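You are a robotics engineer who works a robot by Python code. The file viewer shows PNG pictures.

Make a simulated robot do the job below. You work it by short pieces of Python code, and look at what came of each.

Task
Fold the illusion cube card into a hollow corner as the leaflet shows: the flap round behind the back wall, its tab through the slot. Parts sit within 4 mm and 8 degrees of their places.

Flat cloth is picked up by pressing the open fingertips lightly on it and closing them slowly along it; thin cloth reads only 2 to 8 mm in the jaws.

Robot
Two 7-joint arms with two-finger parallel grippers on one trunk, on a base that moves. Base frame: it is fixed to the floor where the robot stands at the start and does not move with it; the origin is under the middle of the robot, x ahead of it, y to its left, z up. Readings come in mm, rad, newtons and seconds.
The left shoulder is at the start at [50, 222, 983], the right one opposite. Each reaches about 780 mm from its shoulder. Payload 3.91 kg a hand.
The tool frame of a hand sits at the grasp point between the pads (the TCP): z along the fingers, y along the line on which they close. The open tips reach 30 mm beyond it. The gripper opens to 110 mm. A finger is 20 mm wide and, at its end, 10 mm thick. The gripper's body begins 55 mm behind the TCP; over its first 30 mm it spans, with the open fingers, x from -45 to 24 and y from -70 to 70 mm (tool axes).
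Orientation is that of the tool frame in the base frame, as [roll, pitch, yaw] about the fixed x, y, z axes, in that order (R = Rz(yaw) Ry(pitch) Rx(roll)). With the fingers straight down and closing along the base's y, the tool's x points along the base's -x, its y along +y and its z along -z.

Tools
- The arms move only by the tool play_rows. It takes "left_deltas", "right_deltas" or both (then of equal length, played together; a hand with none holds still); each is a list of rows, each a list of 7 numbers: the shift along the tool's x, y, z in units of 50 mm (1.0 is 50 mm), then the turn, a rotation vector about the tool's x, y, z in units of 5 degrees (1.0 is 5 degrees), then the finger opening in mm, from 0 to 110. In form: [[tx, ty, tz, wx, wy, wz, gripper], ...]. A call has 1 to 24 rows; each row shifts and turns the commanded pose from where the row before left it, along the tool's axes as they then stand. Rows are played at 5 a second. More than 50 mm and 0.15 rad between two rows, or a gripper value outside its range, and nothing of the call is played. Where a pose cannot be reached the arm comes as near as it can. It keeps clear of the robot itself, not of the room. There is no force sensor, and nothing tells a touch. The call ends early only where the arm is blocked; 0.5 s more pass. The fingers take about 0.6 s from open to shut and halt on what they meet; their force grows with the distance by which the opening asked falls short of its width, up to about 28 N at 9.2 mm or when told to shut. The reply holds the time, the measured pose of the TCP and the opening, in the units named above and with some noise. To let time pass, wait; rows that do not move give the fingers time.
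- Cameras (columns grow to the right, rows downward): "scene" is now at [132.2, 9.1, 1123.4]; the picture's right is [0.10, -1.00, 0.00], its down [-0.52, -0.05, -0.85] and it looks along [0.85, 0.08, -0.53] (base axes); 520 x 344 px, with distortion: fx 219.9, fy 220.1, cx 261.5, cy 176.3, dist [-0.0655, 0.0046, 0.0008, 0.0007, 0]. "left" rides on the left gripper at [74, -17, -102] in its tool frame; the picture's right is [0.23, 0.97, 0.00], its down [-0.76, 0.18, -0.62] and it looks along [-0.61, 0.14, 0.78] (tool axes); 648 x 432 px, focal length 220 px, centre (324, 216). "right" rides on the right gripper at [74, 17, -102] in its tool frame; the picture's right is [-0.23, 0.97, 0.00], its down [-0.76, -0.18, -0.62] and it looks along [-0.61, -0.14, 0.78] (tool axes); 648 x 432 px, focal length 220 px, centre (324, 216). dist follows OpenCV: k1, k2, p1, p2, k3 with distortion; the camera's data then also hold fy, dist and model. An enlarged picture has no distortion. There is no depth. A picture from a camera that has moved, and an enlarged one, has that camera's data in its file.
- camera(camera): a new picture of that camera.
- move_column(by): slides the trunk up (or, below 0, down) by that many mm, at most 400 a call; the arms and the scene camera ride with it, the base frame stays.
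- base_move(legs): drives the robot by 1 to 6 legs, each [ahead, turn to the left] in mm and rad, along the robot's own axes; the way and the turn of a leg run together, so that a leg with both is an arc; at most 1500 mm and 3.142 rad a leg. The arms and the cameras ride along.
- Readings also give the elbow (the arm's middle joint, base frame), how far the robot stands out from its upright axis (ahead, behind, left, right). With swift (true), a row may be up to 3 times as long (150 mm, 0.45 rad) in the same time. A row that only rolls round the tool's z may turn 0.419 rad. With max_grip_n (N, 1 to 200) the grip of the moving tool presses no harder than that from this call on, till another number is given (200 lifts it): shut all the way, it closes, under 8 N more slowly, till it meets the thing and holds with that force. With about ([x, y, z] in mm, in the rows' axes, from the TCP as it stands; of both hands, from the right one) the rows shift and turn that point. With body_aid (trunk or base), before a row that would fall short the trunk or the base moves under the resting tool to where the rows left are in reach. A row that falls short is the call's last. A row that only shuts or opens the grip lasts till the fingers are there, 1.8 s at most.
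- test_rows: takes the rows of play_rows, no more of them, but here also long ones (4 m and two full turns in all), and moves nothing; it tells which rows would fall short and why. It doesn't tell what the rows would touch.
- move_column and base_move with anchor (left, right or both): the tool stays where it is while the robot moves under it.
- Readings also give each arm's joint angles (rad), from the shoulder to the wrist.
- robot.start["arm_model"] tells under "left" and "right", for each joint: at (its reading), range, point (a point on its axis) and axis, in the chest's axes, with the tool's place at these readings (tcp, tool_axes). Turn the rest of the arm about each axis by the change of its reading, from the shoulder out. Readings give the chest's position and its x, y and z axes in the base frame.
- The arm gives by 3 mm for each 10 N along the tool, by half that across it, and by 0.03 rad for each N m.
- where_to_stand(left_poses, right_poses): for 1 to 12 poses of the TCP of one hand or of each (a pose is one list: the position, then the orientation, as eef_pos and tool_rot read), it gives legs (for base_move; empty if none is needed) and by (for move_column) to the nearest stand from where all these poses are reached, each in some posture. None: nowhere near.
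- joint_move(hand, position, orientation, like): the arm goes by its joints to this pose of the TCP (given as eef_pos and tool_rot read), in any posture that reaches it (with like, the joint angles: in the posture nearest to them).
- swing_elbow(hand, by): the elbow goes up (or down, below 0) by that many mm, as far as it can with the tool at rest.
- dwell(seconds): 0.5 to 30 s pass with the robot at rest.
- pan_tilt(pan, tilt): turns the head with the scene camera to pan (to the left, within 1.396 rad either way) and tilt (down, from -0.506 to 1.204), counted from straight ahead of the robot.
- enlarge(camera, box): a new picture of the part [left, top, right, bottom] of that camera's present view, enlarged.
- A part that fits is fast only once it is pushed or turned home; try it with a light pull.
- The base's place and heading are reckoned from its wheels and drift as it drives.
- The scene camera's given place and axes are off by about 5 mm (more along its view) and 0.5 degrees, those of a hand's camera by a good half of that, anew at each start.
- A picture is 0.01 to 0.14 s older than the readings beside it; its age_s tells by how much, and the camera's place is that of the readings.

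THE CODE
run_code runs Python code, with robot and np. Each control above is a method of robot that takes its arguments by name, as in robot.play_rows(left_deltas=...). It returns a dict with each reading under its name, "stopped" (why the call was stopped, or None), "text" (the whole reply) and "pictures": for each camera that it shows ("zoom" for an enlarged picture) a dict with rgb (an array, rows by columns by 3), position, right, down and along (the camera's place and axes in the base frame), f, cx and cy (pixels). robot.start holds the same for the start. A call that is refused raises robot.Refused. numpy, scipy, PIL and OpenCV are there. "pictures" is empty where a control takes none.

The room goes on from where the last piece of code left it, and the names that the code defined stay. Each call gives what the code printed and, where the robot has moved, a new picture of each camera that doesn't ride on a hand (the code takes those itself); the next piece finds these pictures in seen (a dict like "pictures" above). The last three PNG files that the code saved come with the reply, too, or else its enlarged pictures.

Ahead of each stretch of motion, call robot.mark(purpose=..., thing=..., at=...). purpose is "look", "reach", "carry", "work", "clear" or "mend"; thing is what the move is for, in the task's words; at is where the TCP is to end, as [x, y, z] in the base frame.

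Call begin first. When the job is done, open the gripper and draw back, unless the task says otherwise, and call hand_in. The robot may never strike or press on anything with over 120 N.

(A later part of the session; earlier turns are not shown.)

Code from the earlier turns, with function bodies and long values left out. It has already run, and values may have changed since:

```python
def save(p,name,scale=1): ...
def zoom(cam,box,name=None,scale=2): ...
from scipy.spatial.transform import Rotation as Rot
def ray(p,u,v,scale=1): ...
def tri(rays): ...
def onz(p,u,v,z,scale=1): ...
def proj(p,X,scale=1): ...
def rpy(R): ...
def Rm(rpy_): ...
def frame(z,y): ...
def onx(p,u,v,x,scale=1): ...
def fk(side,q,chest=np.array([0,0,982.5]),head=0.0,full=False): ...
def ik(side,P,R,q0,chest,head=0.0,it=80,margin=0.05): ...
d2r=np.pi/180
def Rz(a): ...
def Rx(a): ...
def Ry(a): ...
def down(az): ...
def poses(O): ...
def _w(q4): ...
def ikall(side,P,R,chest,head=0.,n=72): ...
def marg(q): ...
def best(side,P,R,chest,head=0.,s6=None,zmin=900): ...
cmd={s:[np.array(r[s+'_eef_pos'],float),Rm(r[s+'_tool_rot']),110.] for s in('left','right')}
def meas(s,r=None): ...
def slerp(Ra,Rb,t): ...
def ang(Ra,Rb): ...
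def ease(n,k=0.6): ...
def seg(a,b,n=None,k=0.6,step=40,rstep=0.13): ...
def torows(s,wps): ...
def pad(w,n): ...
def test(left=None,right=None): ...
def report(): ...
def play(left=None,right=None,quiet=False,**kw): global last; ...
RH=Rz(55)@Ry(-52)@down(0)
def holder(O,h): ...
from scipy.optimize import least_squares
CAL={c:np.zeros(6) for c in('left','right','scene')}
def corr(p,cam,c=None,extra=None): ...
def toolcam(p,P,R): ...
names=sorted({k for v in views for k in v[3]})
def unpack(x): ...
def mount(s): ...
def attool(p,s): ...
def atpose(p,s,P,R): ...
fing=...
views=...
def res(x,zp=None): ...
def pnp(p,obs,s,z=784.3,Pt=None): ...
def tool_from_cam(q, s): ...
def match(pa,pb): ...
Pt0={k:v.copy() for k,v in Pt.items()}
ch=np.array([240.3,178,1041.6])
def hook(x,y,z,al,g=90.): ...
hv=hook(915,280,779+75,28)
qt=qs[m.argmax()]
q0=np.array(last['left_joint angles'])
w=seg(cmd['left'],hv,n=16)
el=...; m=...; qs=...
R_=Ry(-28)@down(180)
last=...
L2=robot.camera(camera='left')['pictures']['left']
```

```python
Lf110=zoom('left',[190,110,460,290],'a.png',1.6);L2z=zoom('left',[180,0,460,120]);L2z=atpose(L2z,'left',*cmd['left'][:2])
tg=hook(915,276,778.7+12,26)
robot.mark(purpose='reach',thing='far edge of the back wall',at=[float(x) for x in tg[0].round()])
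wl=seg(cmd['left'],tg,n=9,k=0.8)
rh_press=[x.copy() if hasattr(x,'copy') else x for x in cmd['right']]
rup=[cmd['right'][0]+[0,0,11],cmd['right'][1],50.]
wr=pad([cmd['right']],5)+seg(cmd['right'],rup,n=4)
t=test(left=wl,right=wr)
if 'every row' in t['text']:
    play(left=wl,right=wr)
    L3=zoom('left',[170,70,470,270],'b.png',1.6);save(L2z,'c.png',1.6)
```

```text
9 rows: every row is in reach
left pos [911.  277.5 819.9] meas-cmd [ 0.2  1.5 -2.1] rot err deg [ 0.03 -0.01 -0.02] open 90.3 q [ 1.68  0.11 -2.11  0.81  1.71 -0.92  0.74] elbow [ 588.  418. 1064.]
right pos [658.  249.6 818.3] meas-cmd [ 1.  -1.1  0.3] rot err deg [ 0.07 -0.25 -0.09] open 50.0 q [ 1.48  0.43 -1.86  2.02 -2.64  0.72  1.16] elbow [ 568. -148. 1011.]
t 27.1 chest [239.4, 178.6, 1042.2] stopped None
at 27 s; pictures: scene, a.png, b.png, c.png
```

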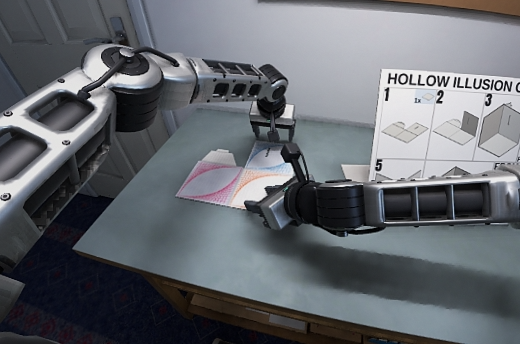

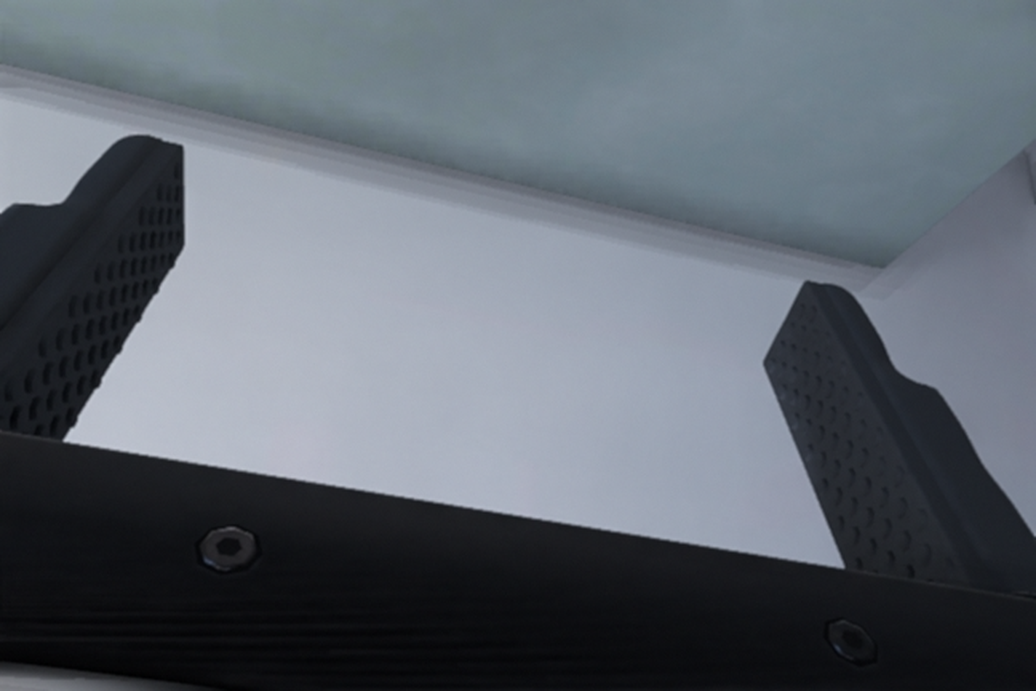

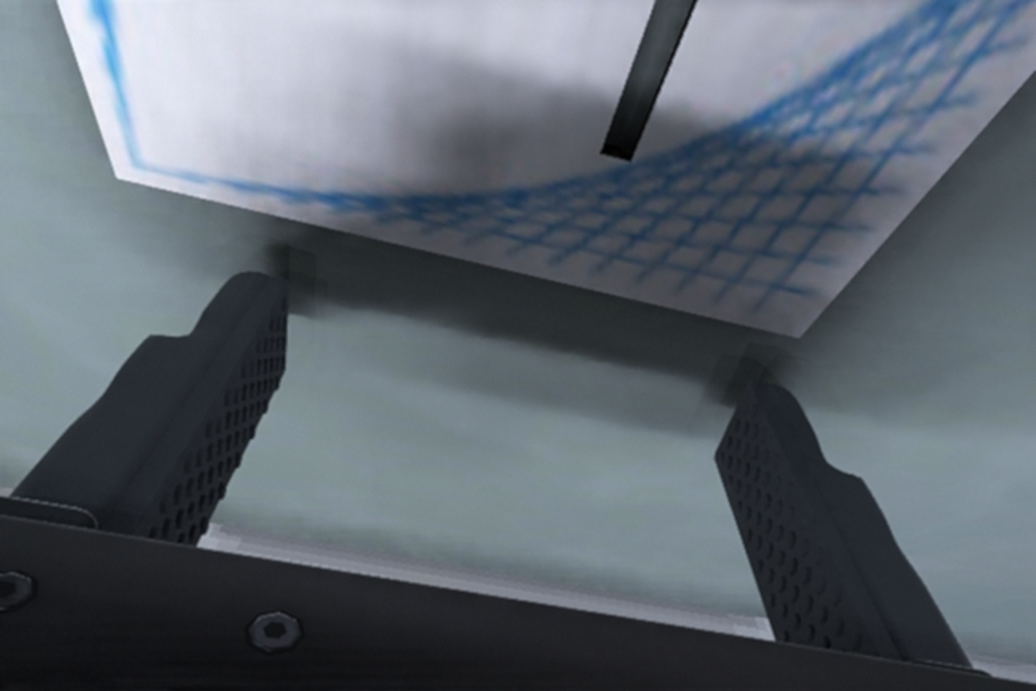

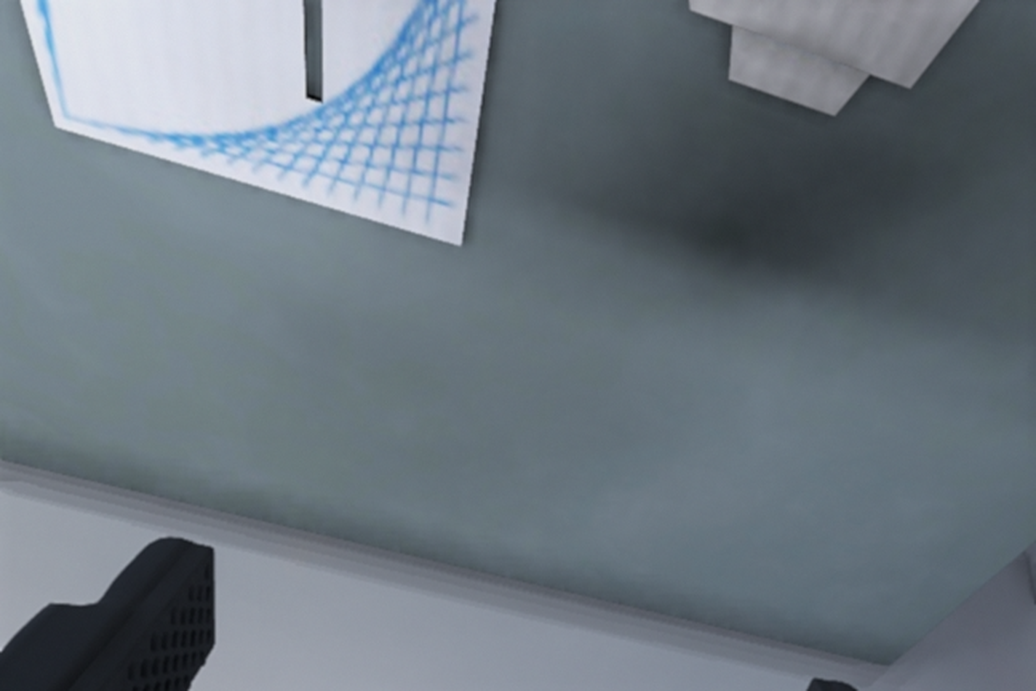

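```python
def mv(p): # card after the 0.31 deg slip
    return Rz(-0.31)[:2,:2]@(np.array(p)-[712,267])+[712,267]+np.array([-0.7,-0.1])
L3p=atpose(L3,'left',*cmd['left'][:2]);L3t=attool(L3,'left');L1t=attool(Lf110,'left')
fingL=[(L1t,[1,-55],(183,146)),(L1t,[-1,-55],(185,244)),(L1t,[1,55],(806,281)),(L1t,[-1,55],(763,363)),(L3t,[1,-45],(288,281)),(L3t,[-1,-45],(285,372)),(L3t,[1,45],(754,383)),(L3t,[-1,45],(715,457))]
v2=[('left',L2z,1.6,{'bFR':(54,126),'bFL':(462,246),'slfR':(305,97),'slfL':(322,102),'feR':(690,11),'trR':(732,26),'teR':(728,79),'teL':(835,116),'trL':(869,75),'feL':(910,88)}),
    ('left',L3p,1.6,{'bFR':(116,178),'bFL':(799,338),'slfR':(600,152),'slfL':(631,160)})]
VV=views+v2;n0=len(views)
def unp(x): return dict(zip(('left','right','scene'),x[:18].reshape(3,6))),x[18],x[19:22],x[22:22+6*len(VV)].reshape(-1,6),dict(zip(names,x[22+6*len(VV):].reshape(-1,2)))
def res2(x):
    C,z,fg,E,Pt=unp(x);sg=np.tile([1,1,1,.08,.08,.08],(len(VV),1));sg[n0:,:3]=0.6
    o=[C['left']/[2,2,2.5,.25,.25,.25],C['right']/[2,2,2.5,.25,.25,.25],C['scene']/[4,4,6,.4,.4,.4],(E/sg).ravel(),(fg-[9.7,0.4,29.8])/[0.4,0.4,0.4],[(z-782.3)/0.8]]
    for i,(c,p,s,obs) in enumerate(VV):
        q=corr(p,c,C[c],E[3 if i==4 else i]);X=[np.r_[mv(Pt[k]) if i>=n0 else Pt[k],z] for k in obs]
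        o.append(((proj(q,X,s)-np.array(list(obs.values())))/1.2).ravel())
    for c,p,s,X,uv in fing: o.append((proj(corr(p,c,C[c]),[np.sign(X[0])*fg[0],np.sign(X[1])*(25+fg[1]),fg[2]],s)[0]-uv)/3)
    for p,(sx,y),uv in fingL: o.append((proj(corr(p,'left',C['left']),[sx*fg[0],y+np.sign(y)*fg[1],fg[2]],1.6)[0]-uv)/2)
    return np.concatenate(o)
x1=np.r_[np.zeros(18),782,9.7,.4,29.8,np.zeros(6*len(VV)),np.concatenate([Pt0[k] for k in names])]
sol=least_squares(res2,x1);C,z,fg,E,Pt=unp(sol.x);cov=np.linalg.inv(sol.jac.T@sol.jac)
print('cost',sol.cost,len(sol.fun),'z',z,cov[18,18]**.5,'fg',fg);print({k:v.round(2) for k,v in C.items()});print(E.round(2));print(sol.fun[-22:].round(1))
print({k:mv(Pt[k]).round(1).tolist() for k in names})
CAL.update(C);Pt0={k:mv(v) for k,v in Pt.items()};ZC=z
Pp,Rp=tool_from_cam(corr(L3p,'left',C['left'],E[-1]),'left');print(Pp,cmd['left'][0],[(Pp+Rp@[10,y,30]).round(1) for y in(-45,45)])
```

```text
cost 41.544088532934815 270 z 782.8761587569147 0.5918595235285756 fg [ 9.57080865  0.7301261  29.9379254 ]
{'left': array([ 1.53,  2.11, -2.17, -0.34,  0.39,  0.  ]), 'right': array([-0.19, -1.35, -3.45,  0.19, -0.07,  0.39]), 'scene': array([ 3.34, -2.39, -3.76, -0.19, -0.29, -0.11])}
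[[ 0.01  0.08  0.24 -0.01  0.    0.03]
 [ 0.33 -0.15  0.32 -0.01 -0.01  0.01]
 [ 0.21 -0.15 -0.1  -0.01 -0.01 -0.  ]
 [-0.07  0.42 -1.74  0.03  0.01  0.03]
 [-0.    0.    0.    0.    0.   -0.  ]
 [ 1.37  0.21  0.26 -0.02  0.02 -0.  ]
 [ 0.11  0.35 -0.08 -0.03  0.04 -0.03]
 [ 0.55 -0.91  0.15  0.04  0.02  0.04]]
[ 0.1  0.2  0.  -0.8 -0.6  0.2 -0.4 -0.3 -0.9  1.7  0.9  0.1  0.9  0.2
  0.5  0.2  0.3 -0.4 -1.7 -0.8 -0.1 -0.1]
{'bFL': [907.4, 328.9], 'bFR': [906.1, 200.7], 'bNL': [778.2, 329.7], 'fNR': [645.6, 203.0], 'feL': [831.6, 442.9], 'feR': [831.1, 379.2], 'frL': [782.8, 454.6], 'frR': [780.8, 351.5], 'hb': [775.5, 202.1], 'hs': [647.5, 331.8], 'sFL': [782.1, 461.3], 'sFR': [780.6, 335.5], 'sNL': [648.2, 462.3], 'slfL': [877.4, 283.6], 'slfR': [877.4, 278.7], 'slnL': [836.0, 283.8], 'slnR': [836.2, 279.2], 'teL': [842.5, 427.0], 'teR': [842.1, 394.8], 'trL': [831.8, 430.7], 'trR': [831.4, 390.9]}
[910.43705194 276.42685186 821.0335384 ] [910.83680606 276.         822.04753286] [array([914.6, 231.4, 789.7]), array([914.6, 321.4, 789.7])]
at 27 s; pictures: none, as the robot has not moved
```

```python
zc=781.2
a=hook(912,276,zc,25)
wl=seg(cmd['left'],a,n=3,k=0.6)
for t in ease(10,0.7): wl.append(hook(912+(863-912)*t,276,zc,25+(10-25)*t))
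rp=[np.array([cmd['right'][0][0],cmd['right'][0][1],805.3]),cmd['right'][1],50.]
robot.mark(purpose='carry',thing='illusion cube card',at=[float(x) for x in wl[-1][0].round()])
t=test(left=wl)
if 'every row' in t['text']:
    play(left=wl)
    L4=zoom('left',[170,70,470,270],'a.png',1.6);R5=zoom('right',[100,0,600,330],'b.png',1.6)
```

```text
13 rows: every row is in reach
left pos [866.7 275.9 813.2] meas-cmd [-0.9 -0.1  0.7] rot err deg [-0.03 -0.14 -0.03] open 90.3 q [ 1.66  0.09 -2.05  0.74  1.89 -1.18  0.6 ] elbow [ 588.  414. 1061.]
right pos [658.  249.6 818.2] meas-cmd [ 1.  -1.1  0.2] rot err deg [ 0.07 -0.25 -0.09] open 50.0 q [ 1.48  0.43 -1.86  2.02 -2.64  0.72  1.16] elbow [ 568. -148. 1011.]
t 30.1 chest [239.3, 178.6, 1042.1] stopped None
at 30 s; pictures: scene, a.png, b.png
```

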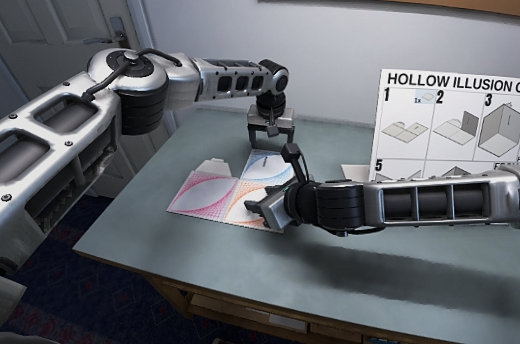

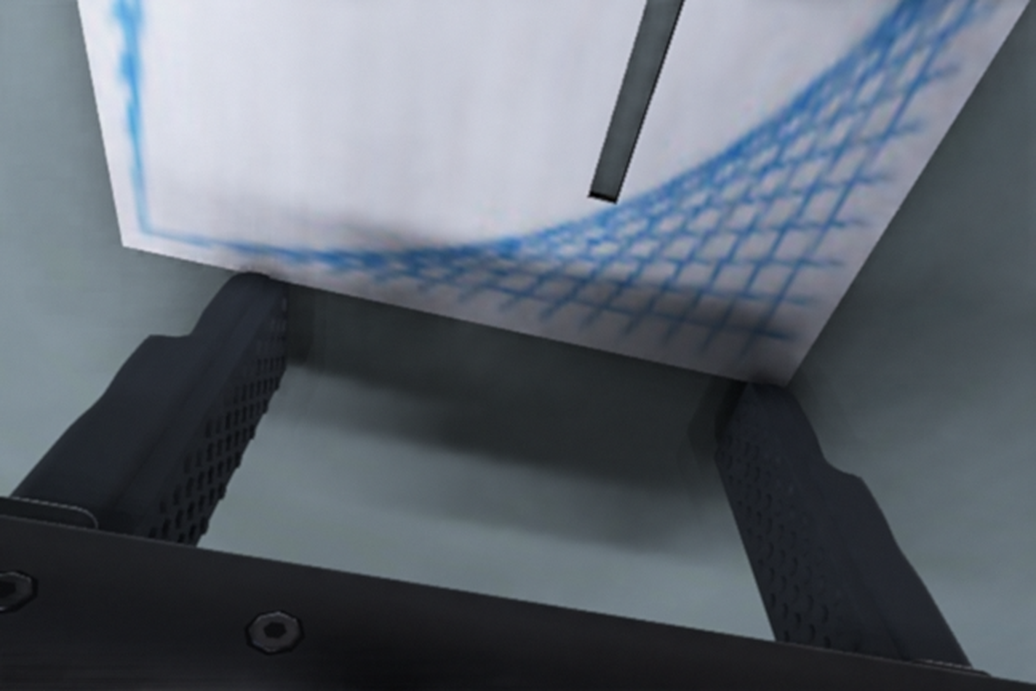

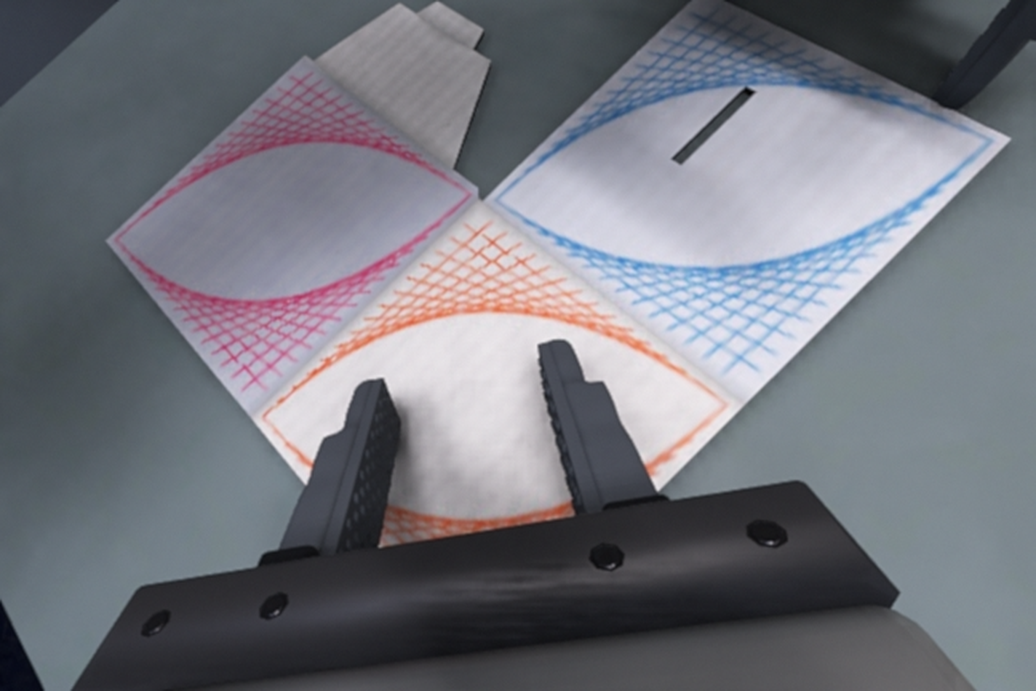

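```python
def cardfit(vs,Pt,z0=None):
    def f(x):
        o=[]
        for c,p,s,obs in vs:
            X=[np.r_[Rz(x[2])[:2,:2]@(Pt[k]-[777,331])+[777,331]+x[:2],x[3]] for k in obs]
            o.append((proj(corr(p,c),X,s)-np.array(list(obs.values()))).ravel())
        return np.concatenate(o)
    so=least_squares(f,[-40,0,0,783]);return so.x,np.abs(so.fun).mean()
L4p=atpose(L4,'left',*cmd['left'][:2])
xl,e=cardfit([('left',L4p,1.6,{'bFR':(123,245),'bFL':(787,386),'slfR':(588,195),'slfL':(616,202)})],Pt0);print(xl,e)
R5p=atpose(R5,'right',*cmd['right'][:2])
xr,e=cardfit([('right',R5p,1.6,{'sNL':(106,240),'sFL':(306,56),'frL':(316,61),'feL':(399,3),'teR':(484,31),'trR':(475,49),'feR':(491,60),'frR':(453,166),'sFR':(477,188),'bFR':(1011,140),'slnL':(671,159),'slnR':(681,164),'slfL':(747,87),'slfR':(756,92)})],Pt0);print(xr,e)
robot.mark(purpose='reach',thing='floor panel of the illusion cube card',at=[657,251,809])
play(right=seg(cmd['right'],rp,n=4,k=0.6))
L4b=zoom('left',[290,140,440,220],'a.png',1.6)
```

```text
[-4.41081365e+01 -1.12620314e+00  7.29038602e-01  7.81149015e+02] 0.9180889114692619
[-4.41262397e+01  6.09382450e-01  3.69391232e-02  7.83044129e+02] 0.7868150352347227
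left pos [866.6 276.  813.5] meas-cmd [-1.  0.  1.] rot err deg [-0.03 -0.14 -0.03] open 90.3 q [ 1.66  0.09 -2.05  0.74  1.89 -1.18  0.6 ] elbow [ 589.  412. 1058.]
right pos [656.6 251.4 809.7] meas-cmd [-0.4  0.7  4.4] rot err deg [ 0.33 -0.47 -0.02] open 50.0 q [ 1.45  0.43 -1.86  2.01 -2.67  0.71  1.16] elbow [ 565. -151. 1002.]
t 31.0 chest [239.0, 178.5, 1042.3] stopped None
at 31 s; pictures: scene, a.png
```

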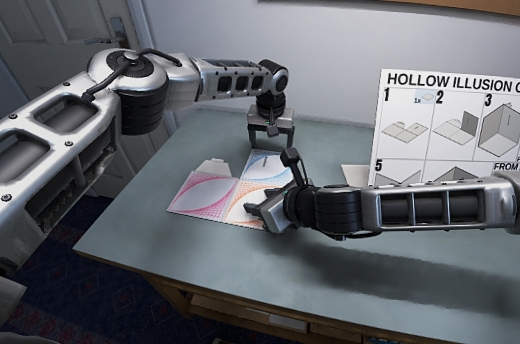

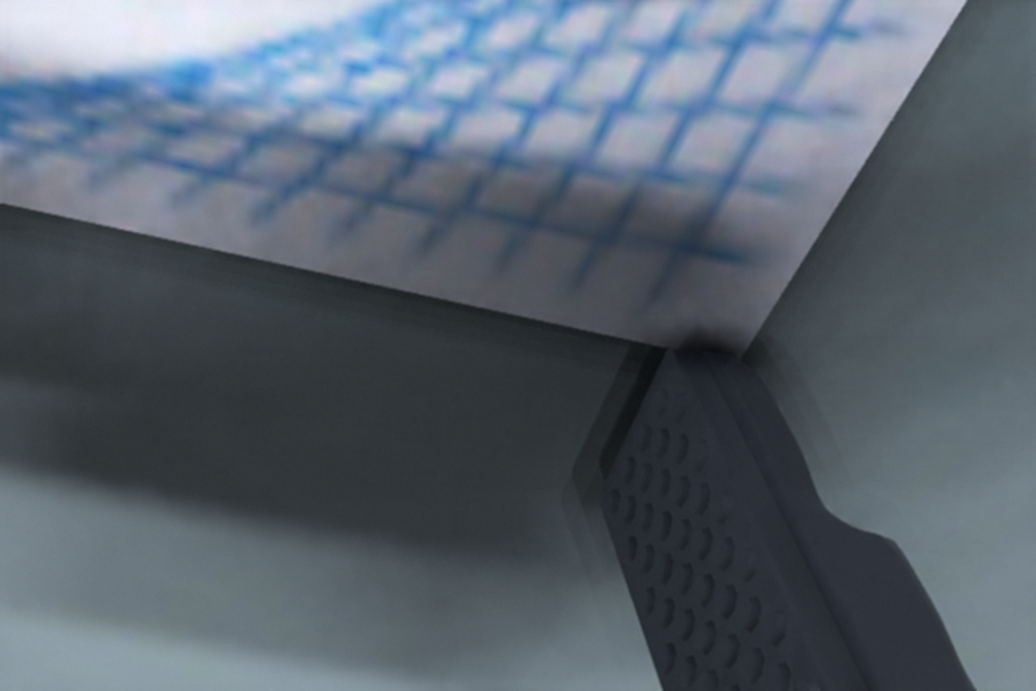

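```python
O=np.array([732.5,331.2,780.]);HZ=779.2
def arcB(th,rad,al,g=90.,y=276): return hook(O[0]+rad*np.cos(th*d2r),y,HZ+rad*np.sin(th*d2r),al,g)
wl=[hook(863,276,780,10),hook(863,276,779.1,10),hook(861.6,276,779.1,10),hook(860.4,276,779.2,10)]
for th in (1,3,6,10,15,20,24,26): wl.append(arcB(th,127.9-0.03*th,10-th*0.12))
robot.mark(purpose='work',thing='back wall',at=[float(x) for x in wl[-1][0].round()])
t=test(left=wl)
if 'every row' in t['text']:
    play(left=wl)
    L5=zoom('left',[170,70,470,270],'a.png',1.6);R6=zoom('right',[100,0,600,330],'b.png',1.6)
```

```text
12 rows: every row is in reach
left pos [850.4 276.4 864.5] meas-cmd [-2.7  0.4 -1.4] rot err deg [-0.09 -0.22 -0.16] open 90.3 q [ 1.77  0.13 -2.03  0.82  1.95 -1.3   0.61] elbow [ 582.  425. 1094.]
right pos [656.7 251.2 808.5] meas-cmd [-0.3  0.5  3.2] rot err deg [ 0.42 -0.44  0.07] open 50.0 q [ 1.44  0.44 -1.86  2.01 -2.68  0.71  1.16] elbow [ 568. -151. 1002.]
t 33.8 chest [240.1, 178.9, 1042.0] stopped None
at 34 s; pictures: scene, a.png, b.png
```

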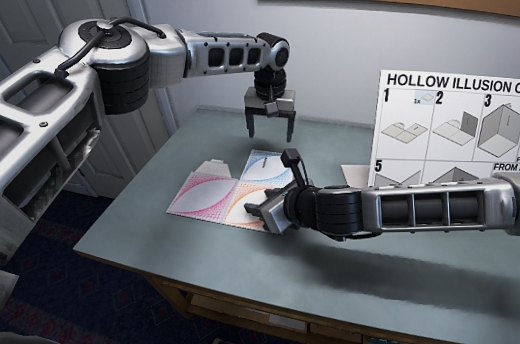

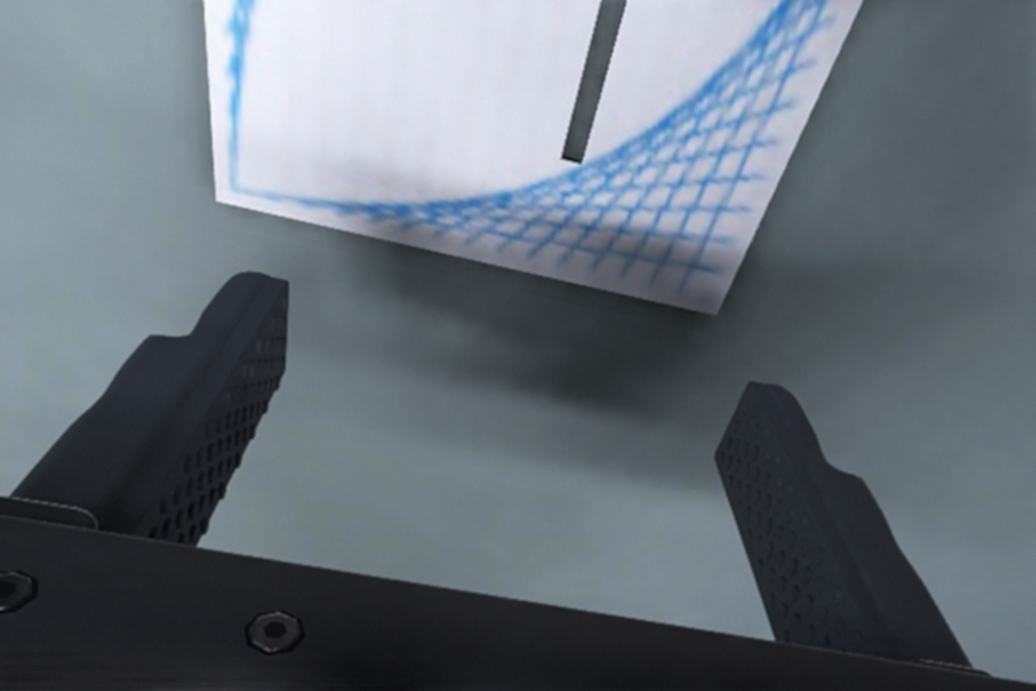

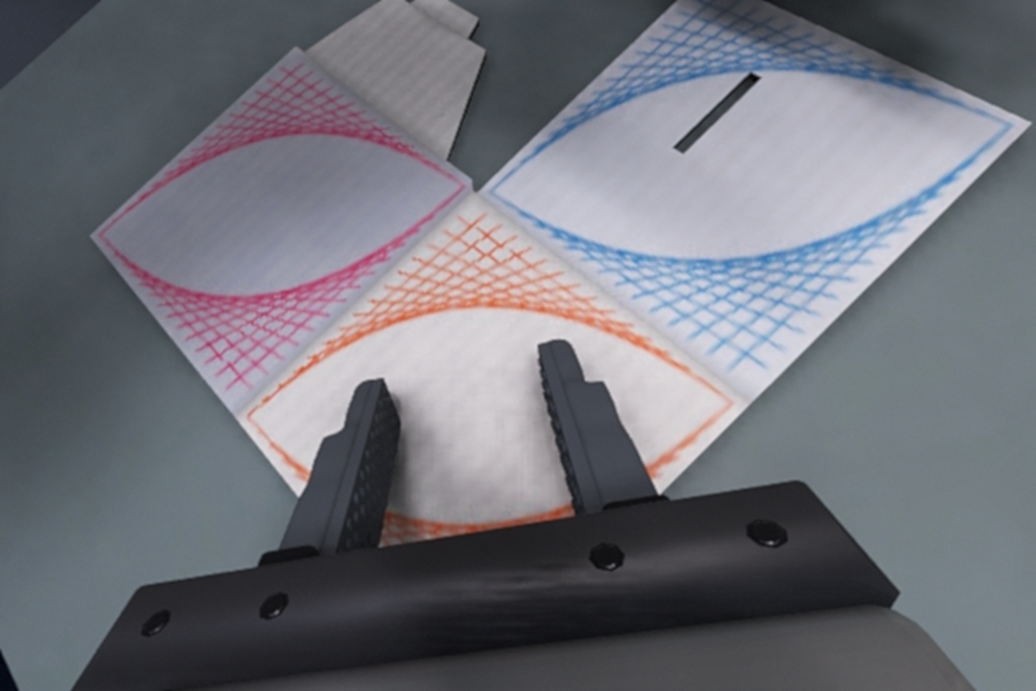

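```python
Pr=meas('right');print(Pr[0])
rest=[np.array([657.,250.9,809.0]),Rot.from_rotvec(np.array([0.35,-0.45,0.03])*d2r).as_matrix()@RH]
R6p=atpose(R6,'right',*rest)
o6={'sNL':(90,235),'sFL':(296,46),'frL':(306,51),'teR':(480,19),'trR':(470,37),'feR':(486,49),'frR':(448,160),'sFR':(472,180)}
xr,e=cardfit([('right',R6p,1.6,o6)],Pt0);print(xr,e)
cp=lambda k,x:np.r_[Rz(x[2])[:2,:2]@(Pt0[k]-[777,331])+[777,331]+x[:2],x[3]]
for k,uv in {'bFR':(1032,123),'slnL':(674,148),'slfL':(751,73)}.items(): print(k,proj(corr(R6p,'right'),cp(k,xr),1.6).round(1),uv)
L5p=atpose(L5,'left',*cmd['left'][:2])
xl,e=cardfit([('left',L5p,1.6,{'bFR':(216,201),'bFL':(716,315),'slfR':(561,158),'slfL':(582,163)})],Pt0);print(xl,e)
A=zoom('scene',[240,140,310,187],'a.png',2)
B=zoom('right',[430,0,640,140],'b.png',1.6)
Cc=zoom('left',[170,140,290,220],'c.png',1.6)
```

```text
[656.7 251.2 808.5]
[-4.61915800e+01  1.96018922e-02  1.43641946e-01  7.82268645e+02] 0.543432679030412
bFR [[1030.8  126.5]] (1032, 123)
slnL [[673.1 148.8]] (674, 148)
slfL [[750.7  74.1]] (751, 73)
[-4.49979110e+01 -1.28055339e+00  5.86849467e-01  7.83295053e+02] 0.21130479419280945
at 34 s; pictures: a.png, b.png, c.png
```

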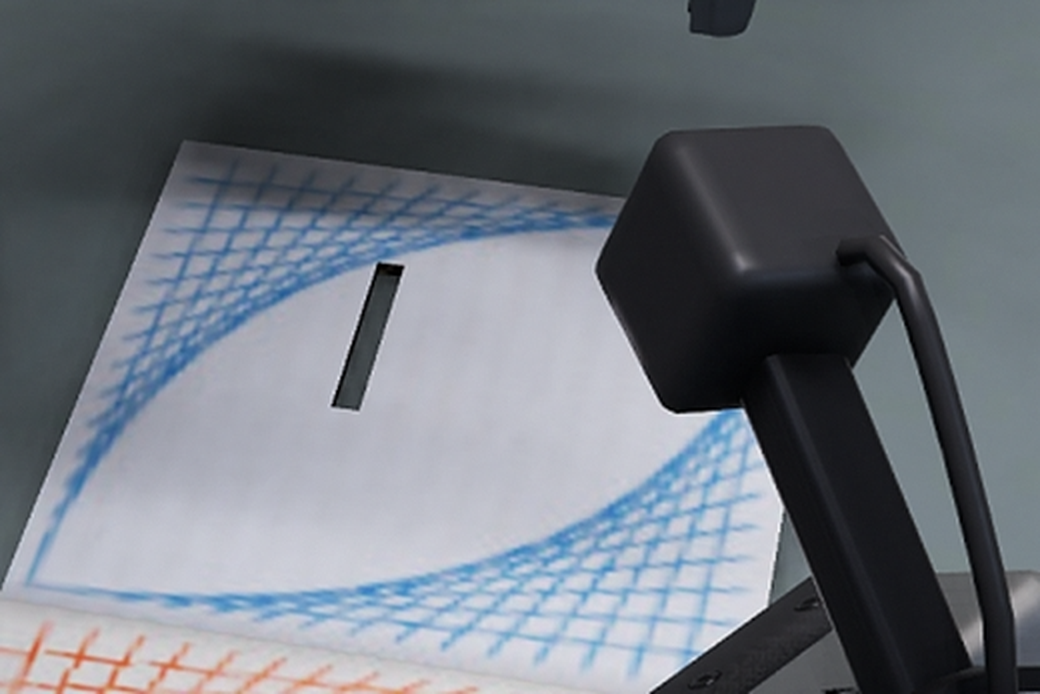

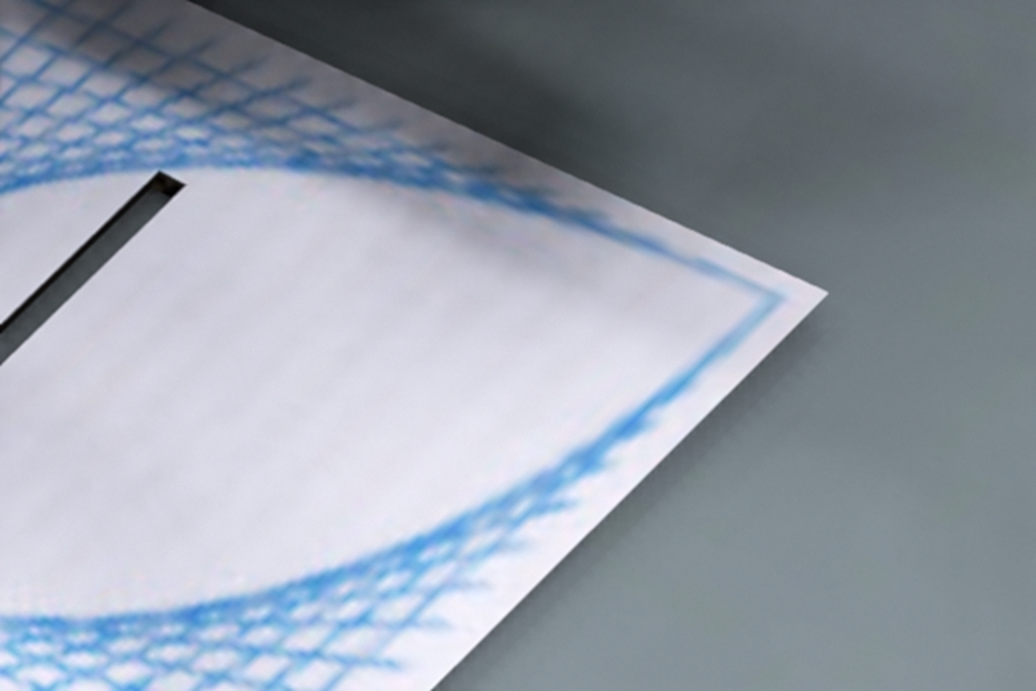

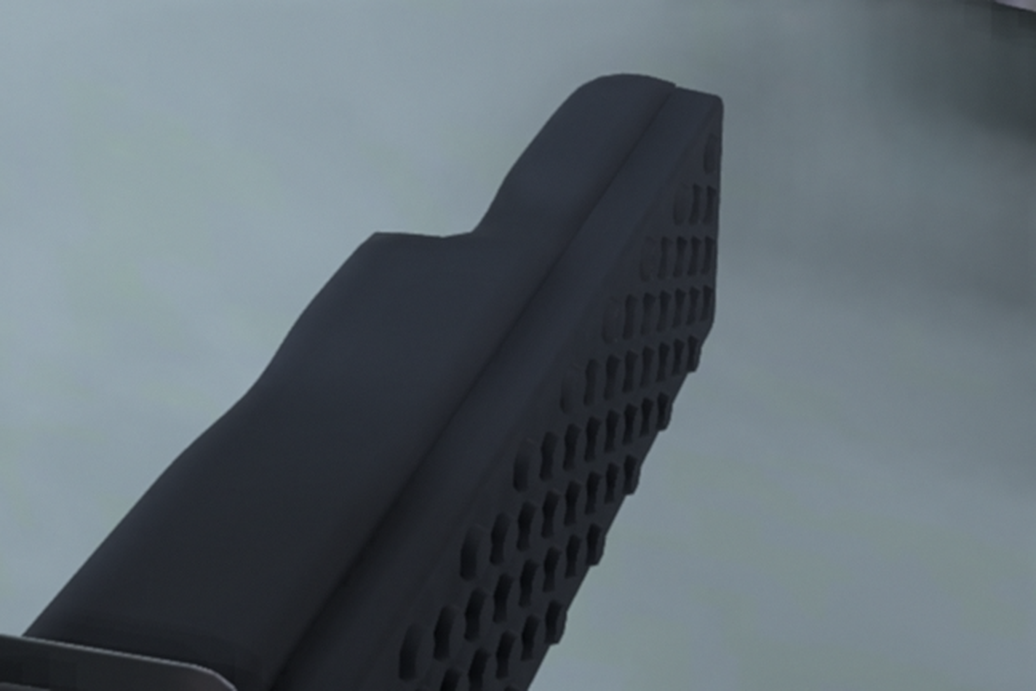

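```python
def padB(x,z,lean=4,g=110.,y=269):
    R=Ry(lean)@down(90); return [np.array([x,y,z])-R@np.array([0,g/2,30]),R,g]
tg=padB(865.5,780.8);mid=padB(867,800)
wl=seg(cmd['left'],mid,n=13,k=0.3)[:-1]+[mid]+seg(mid,tg,n=3,k=0.7)
print(max(ang(x[1],y[1]) for x,y in zip(wl,wl[1:])))
print(min(min((p+R@[sx,sy*(g/2+5),30])[2] for sx in(-10,10) for sy in(-1,1)) for p,R,g in wl[:-2]))
robot.mark(purpose='mend',thing='far edge of the back wall',at=[float(x) for x in tg[0].round()])
t=test(left=wl)
if 'every row' in t['text']:
    play(left=wl)
    L6=zoom('left',[130,30,520,290],'a.png',1.6);L6b=zoom('left',[350,150,458,222],'b.png',1.6);S6=zoom('scene',[160,140,300,233],'c.png',2)
```

```text
0.14219187859127858
794.3712176312794
16 rows: every row is in reach
left pos [812.3 268.3 814.2] meas-cmd [-0.4 -0.7 -0.4] rot err deg [ 0.17  0.1  -0.05] open 110.1 q [ 1.64  0.12 -1.93  0.8   1.91 -1.43 -0.94] elbow [ 586.  420. 1055.]
right pos [656.7 251.2 808.5] meas-cmd [-0.3  0.5  3.2] rot err deg [ 0.42 -0.44  0.07] open 50.0 q [ 1.44  0.44 -1.86  2.01 -2.68  0.71  1.16] elbow [ 568. -151. 1002.]
t 37.5 chest [240.1, 178.9, 1042.1] stopped None
at 37 s; pictures: scene, a.png, b.png, c.png
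```

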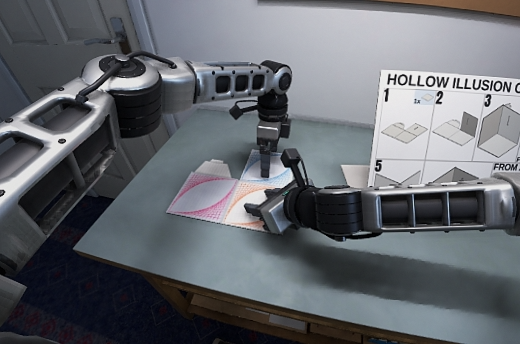

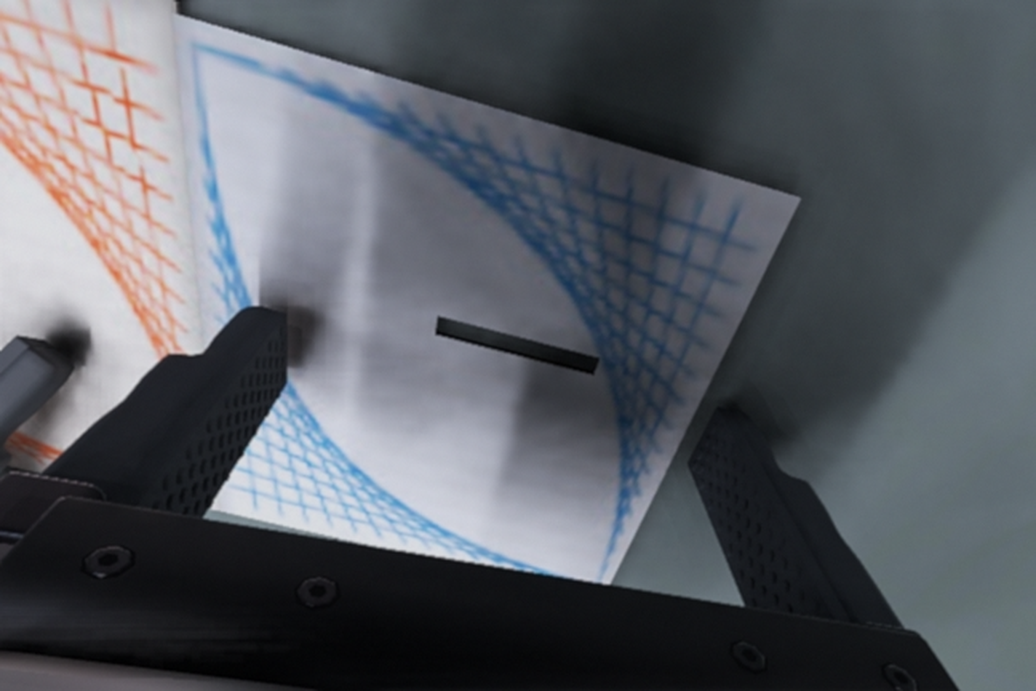

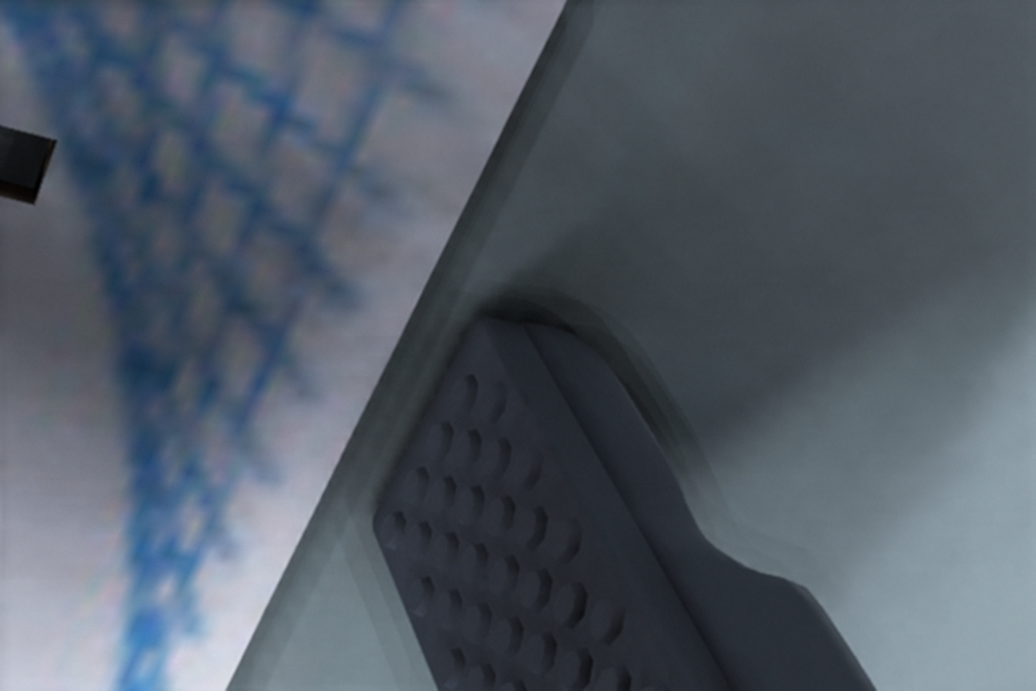

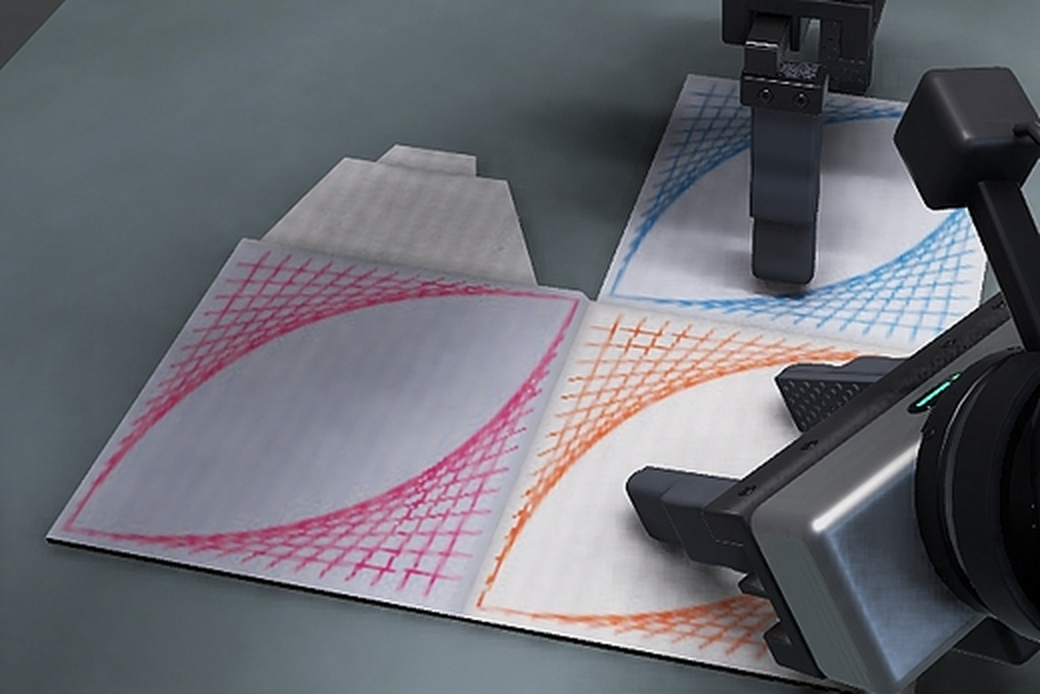

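```python
L6p=atpose(L6,'left',*cmd['left'][:2])
xl,e=cardfit([('left',L6p,1.6,{'bFL':(801,198),'bNL':(176,14),'slnL':(438,316),'slnR':(435,333),'slfL':(600,358),'slfR':(594,375)})],Pt0);print(xl,e)
q=corr(L6p,'left');print('edge',onz(q,801,198,xl[3],1.6),onz(q,611,583,xl[3],1.6))
qb=corr(atpose(L6b,'left',*cmd['left'][:2]),'left');print('edge',onz(qb,566,0,xl[3],1.6),onz(qb,226,690,xl[3],1.6),'tip',onz(qb,476,318,780.8,1.6),onz(qb,373,524,780.8,1.6))
xs,e=cardfit([('scene',S6,2,{'sNL':(46,538),'sFL':(242,238),'feL':(344,157),'feR':(506,181),'frR':(538,285),'teL':(396,144),'teR':(475,155),'bFL':(688,74)})],Pt0);print(xs,e)
```

```text
[-4.63967383e+01 -1.19260691e-01  1.93343214e-01  7.80750844e+02] 0.7188035844944181
edge [860.82559531 329.25210509 780.75084395] [861.14516945 206.84868965 780.75084395]
edge [861.02009044 302.03779826 780.75084395] [861.25619432 240.20991506 780.75084395] tip [865.73120521 278.4573375  780.8       ] [866.04185852 259.36041947 780.8       ]
[-4.61990586e+01 -3.42110143e-01  5.11729103e-01  7.83534658e+02] 0.5372053764455575
at 37 s; pictures: none, as the robot has not moved
```

```python
R7=robot.camera(camera='right')['pictures']['right'];save(R7,'a.png',1.6)
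R7z=zoom('right',[450,0,558,72],'b.png',1.6)
```

```text
at 37 s; pictures: a.png, b.png
```

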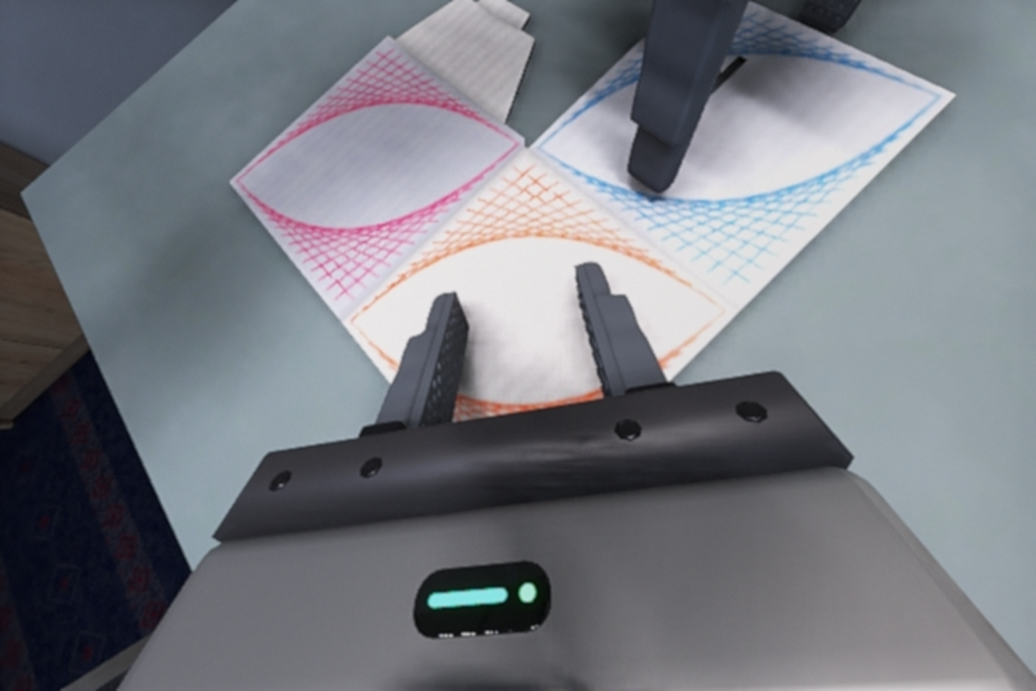

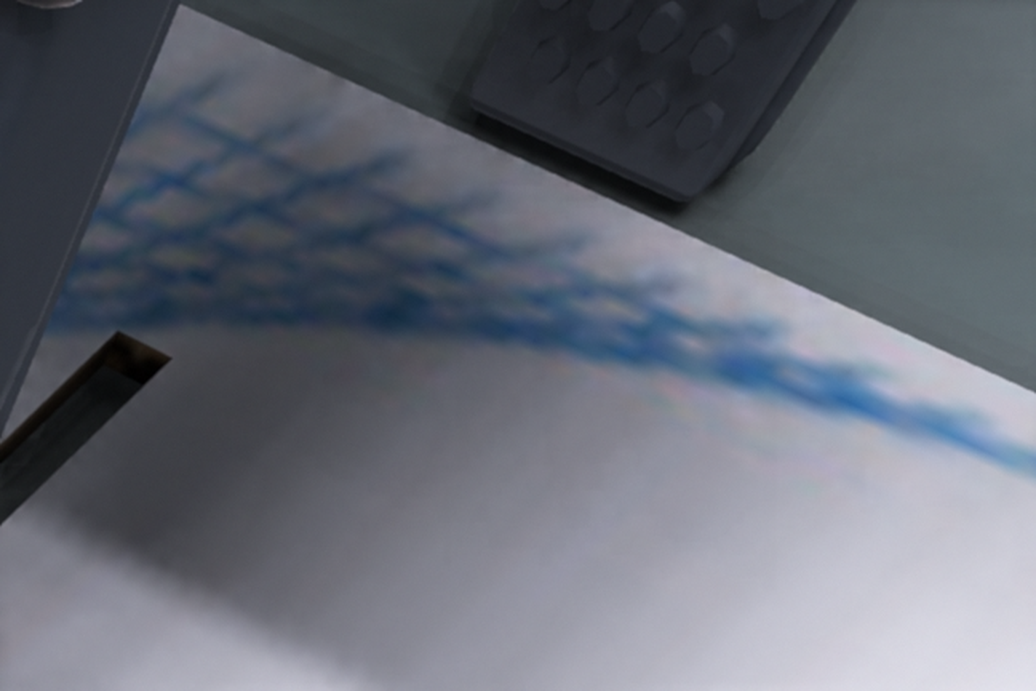

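```python
def gapof(q,z,e1,e2,tips,s=1.6,ax=0):
    A,B=onz(q,*e1,z,s),onz(q,*e2,z,s);o=[];bx=1-ax
    for t_ in tips:
        X=onz(q,*t_,z,s);ex=A[ax]+(B[ax]-A[ax])*(X[bx]-A[bx])/(B[bx]-A[bx]);d=X-q['position'];o.append((X[ax]-ex,d[ax]/-d[2]))
    return np.mean(o,0)
gR=gapof(corr(atpose(R7z,'right',*rest),'right'),782.3,(179,4),(1035,393),[(469,106),(686,201)])
gL=gapof(qb,781.5,(566,0),(226,690),[(476,318),(373,524)])
print(gR,gL);print('gap, overlap',np.linalg.solve([[1,-gR[1]],[1,-gL[1]]],[gR[0],gL[0]]))
q=corr(atpose(R7z,'right',*rest),'right');X=onz(q,141,346,782.3,1.6);print('thickness', [(t_,proj(q,X-[0,0,t_],1.6).round(0)) for t_ in (0,2,3,4)])
```

```text
[2.54957594 1.41074682] [4.7359581 0.4407757]
gap, overlap [5.72949709 2.25406933]
thickness [(0, array([[141., 346.]])), (2, array([[130., 371.]])), (3, array([[125., 383.]])), (4, array([[120., 395.]]))]
at 37 s; pictures: none, as the robot has not moved
```

```python
HX,HZ=731.0,780.6
def arcP(th,rad,lean=4,g=110.): return padB(HX+rad*np.cos(th*d2r),HZ+rad*np.sin(th*d2r),lean,g)
wl=[padB(862.5,780.6),padB(859.8,780.6),padB(857.6,780.6)]
for th in (0.7,2.5,5.5,9.5,14,19,24.5,30,35.5,40,43,44): wl.append(arcP(th,126.5-0.16*min(th,20)-0.06*max(th-20,0)))
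rp2=[cmd['right'][0]-[0,0,1.2],cmd['right'][1],50.]
robot.mark(purpose='work',thing='back wall',at=[float(x) for x in wl[-1][0].round()])
t=test(left=wl)
if 'every row' in t['text']:
    play(left=wl,right=[rp2])
    L7=zoom('left',[130,30,520,290],'a.png',1.6);R8=robot.camera(camera='right')['pictures']['right'];save(R8,'b.png',1.6);S7=zoom('scene',[160,110,340,233],'c.png',2)
```

```text
15 rows: every row is in reach
left pos [766.  269.5 899.5] meas-cmd [0.1 0.5 0.5] rot err deg [ 0.17 -0.01  0.13] open 110.1 q [ 1.83  0.29 -1.88  1.17  1.94 -1.51 -0.74] elbow [ 571.  467. 1115.]
right pos [656.3 251.6 808.4] meas-cmd [-0.7  0.9  4.3] rot err deg [ 0.54 -0.57 -0.03] open 50.0 q [ 1.44  0.44 -1.86  2.01 -2.69  0.71  1.16] elbow [ 566. -152. 1001.]
t 40.8 chest [240.1, 178.7, 1043.1] stopped None
at 41 s; pictures: scene, a.png, b.png, c.png
```

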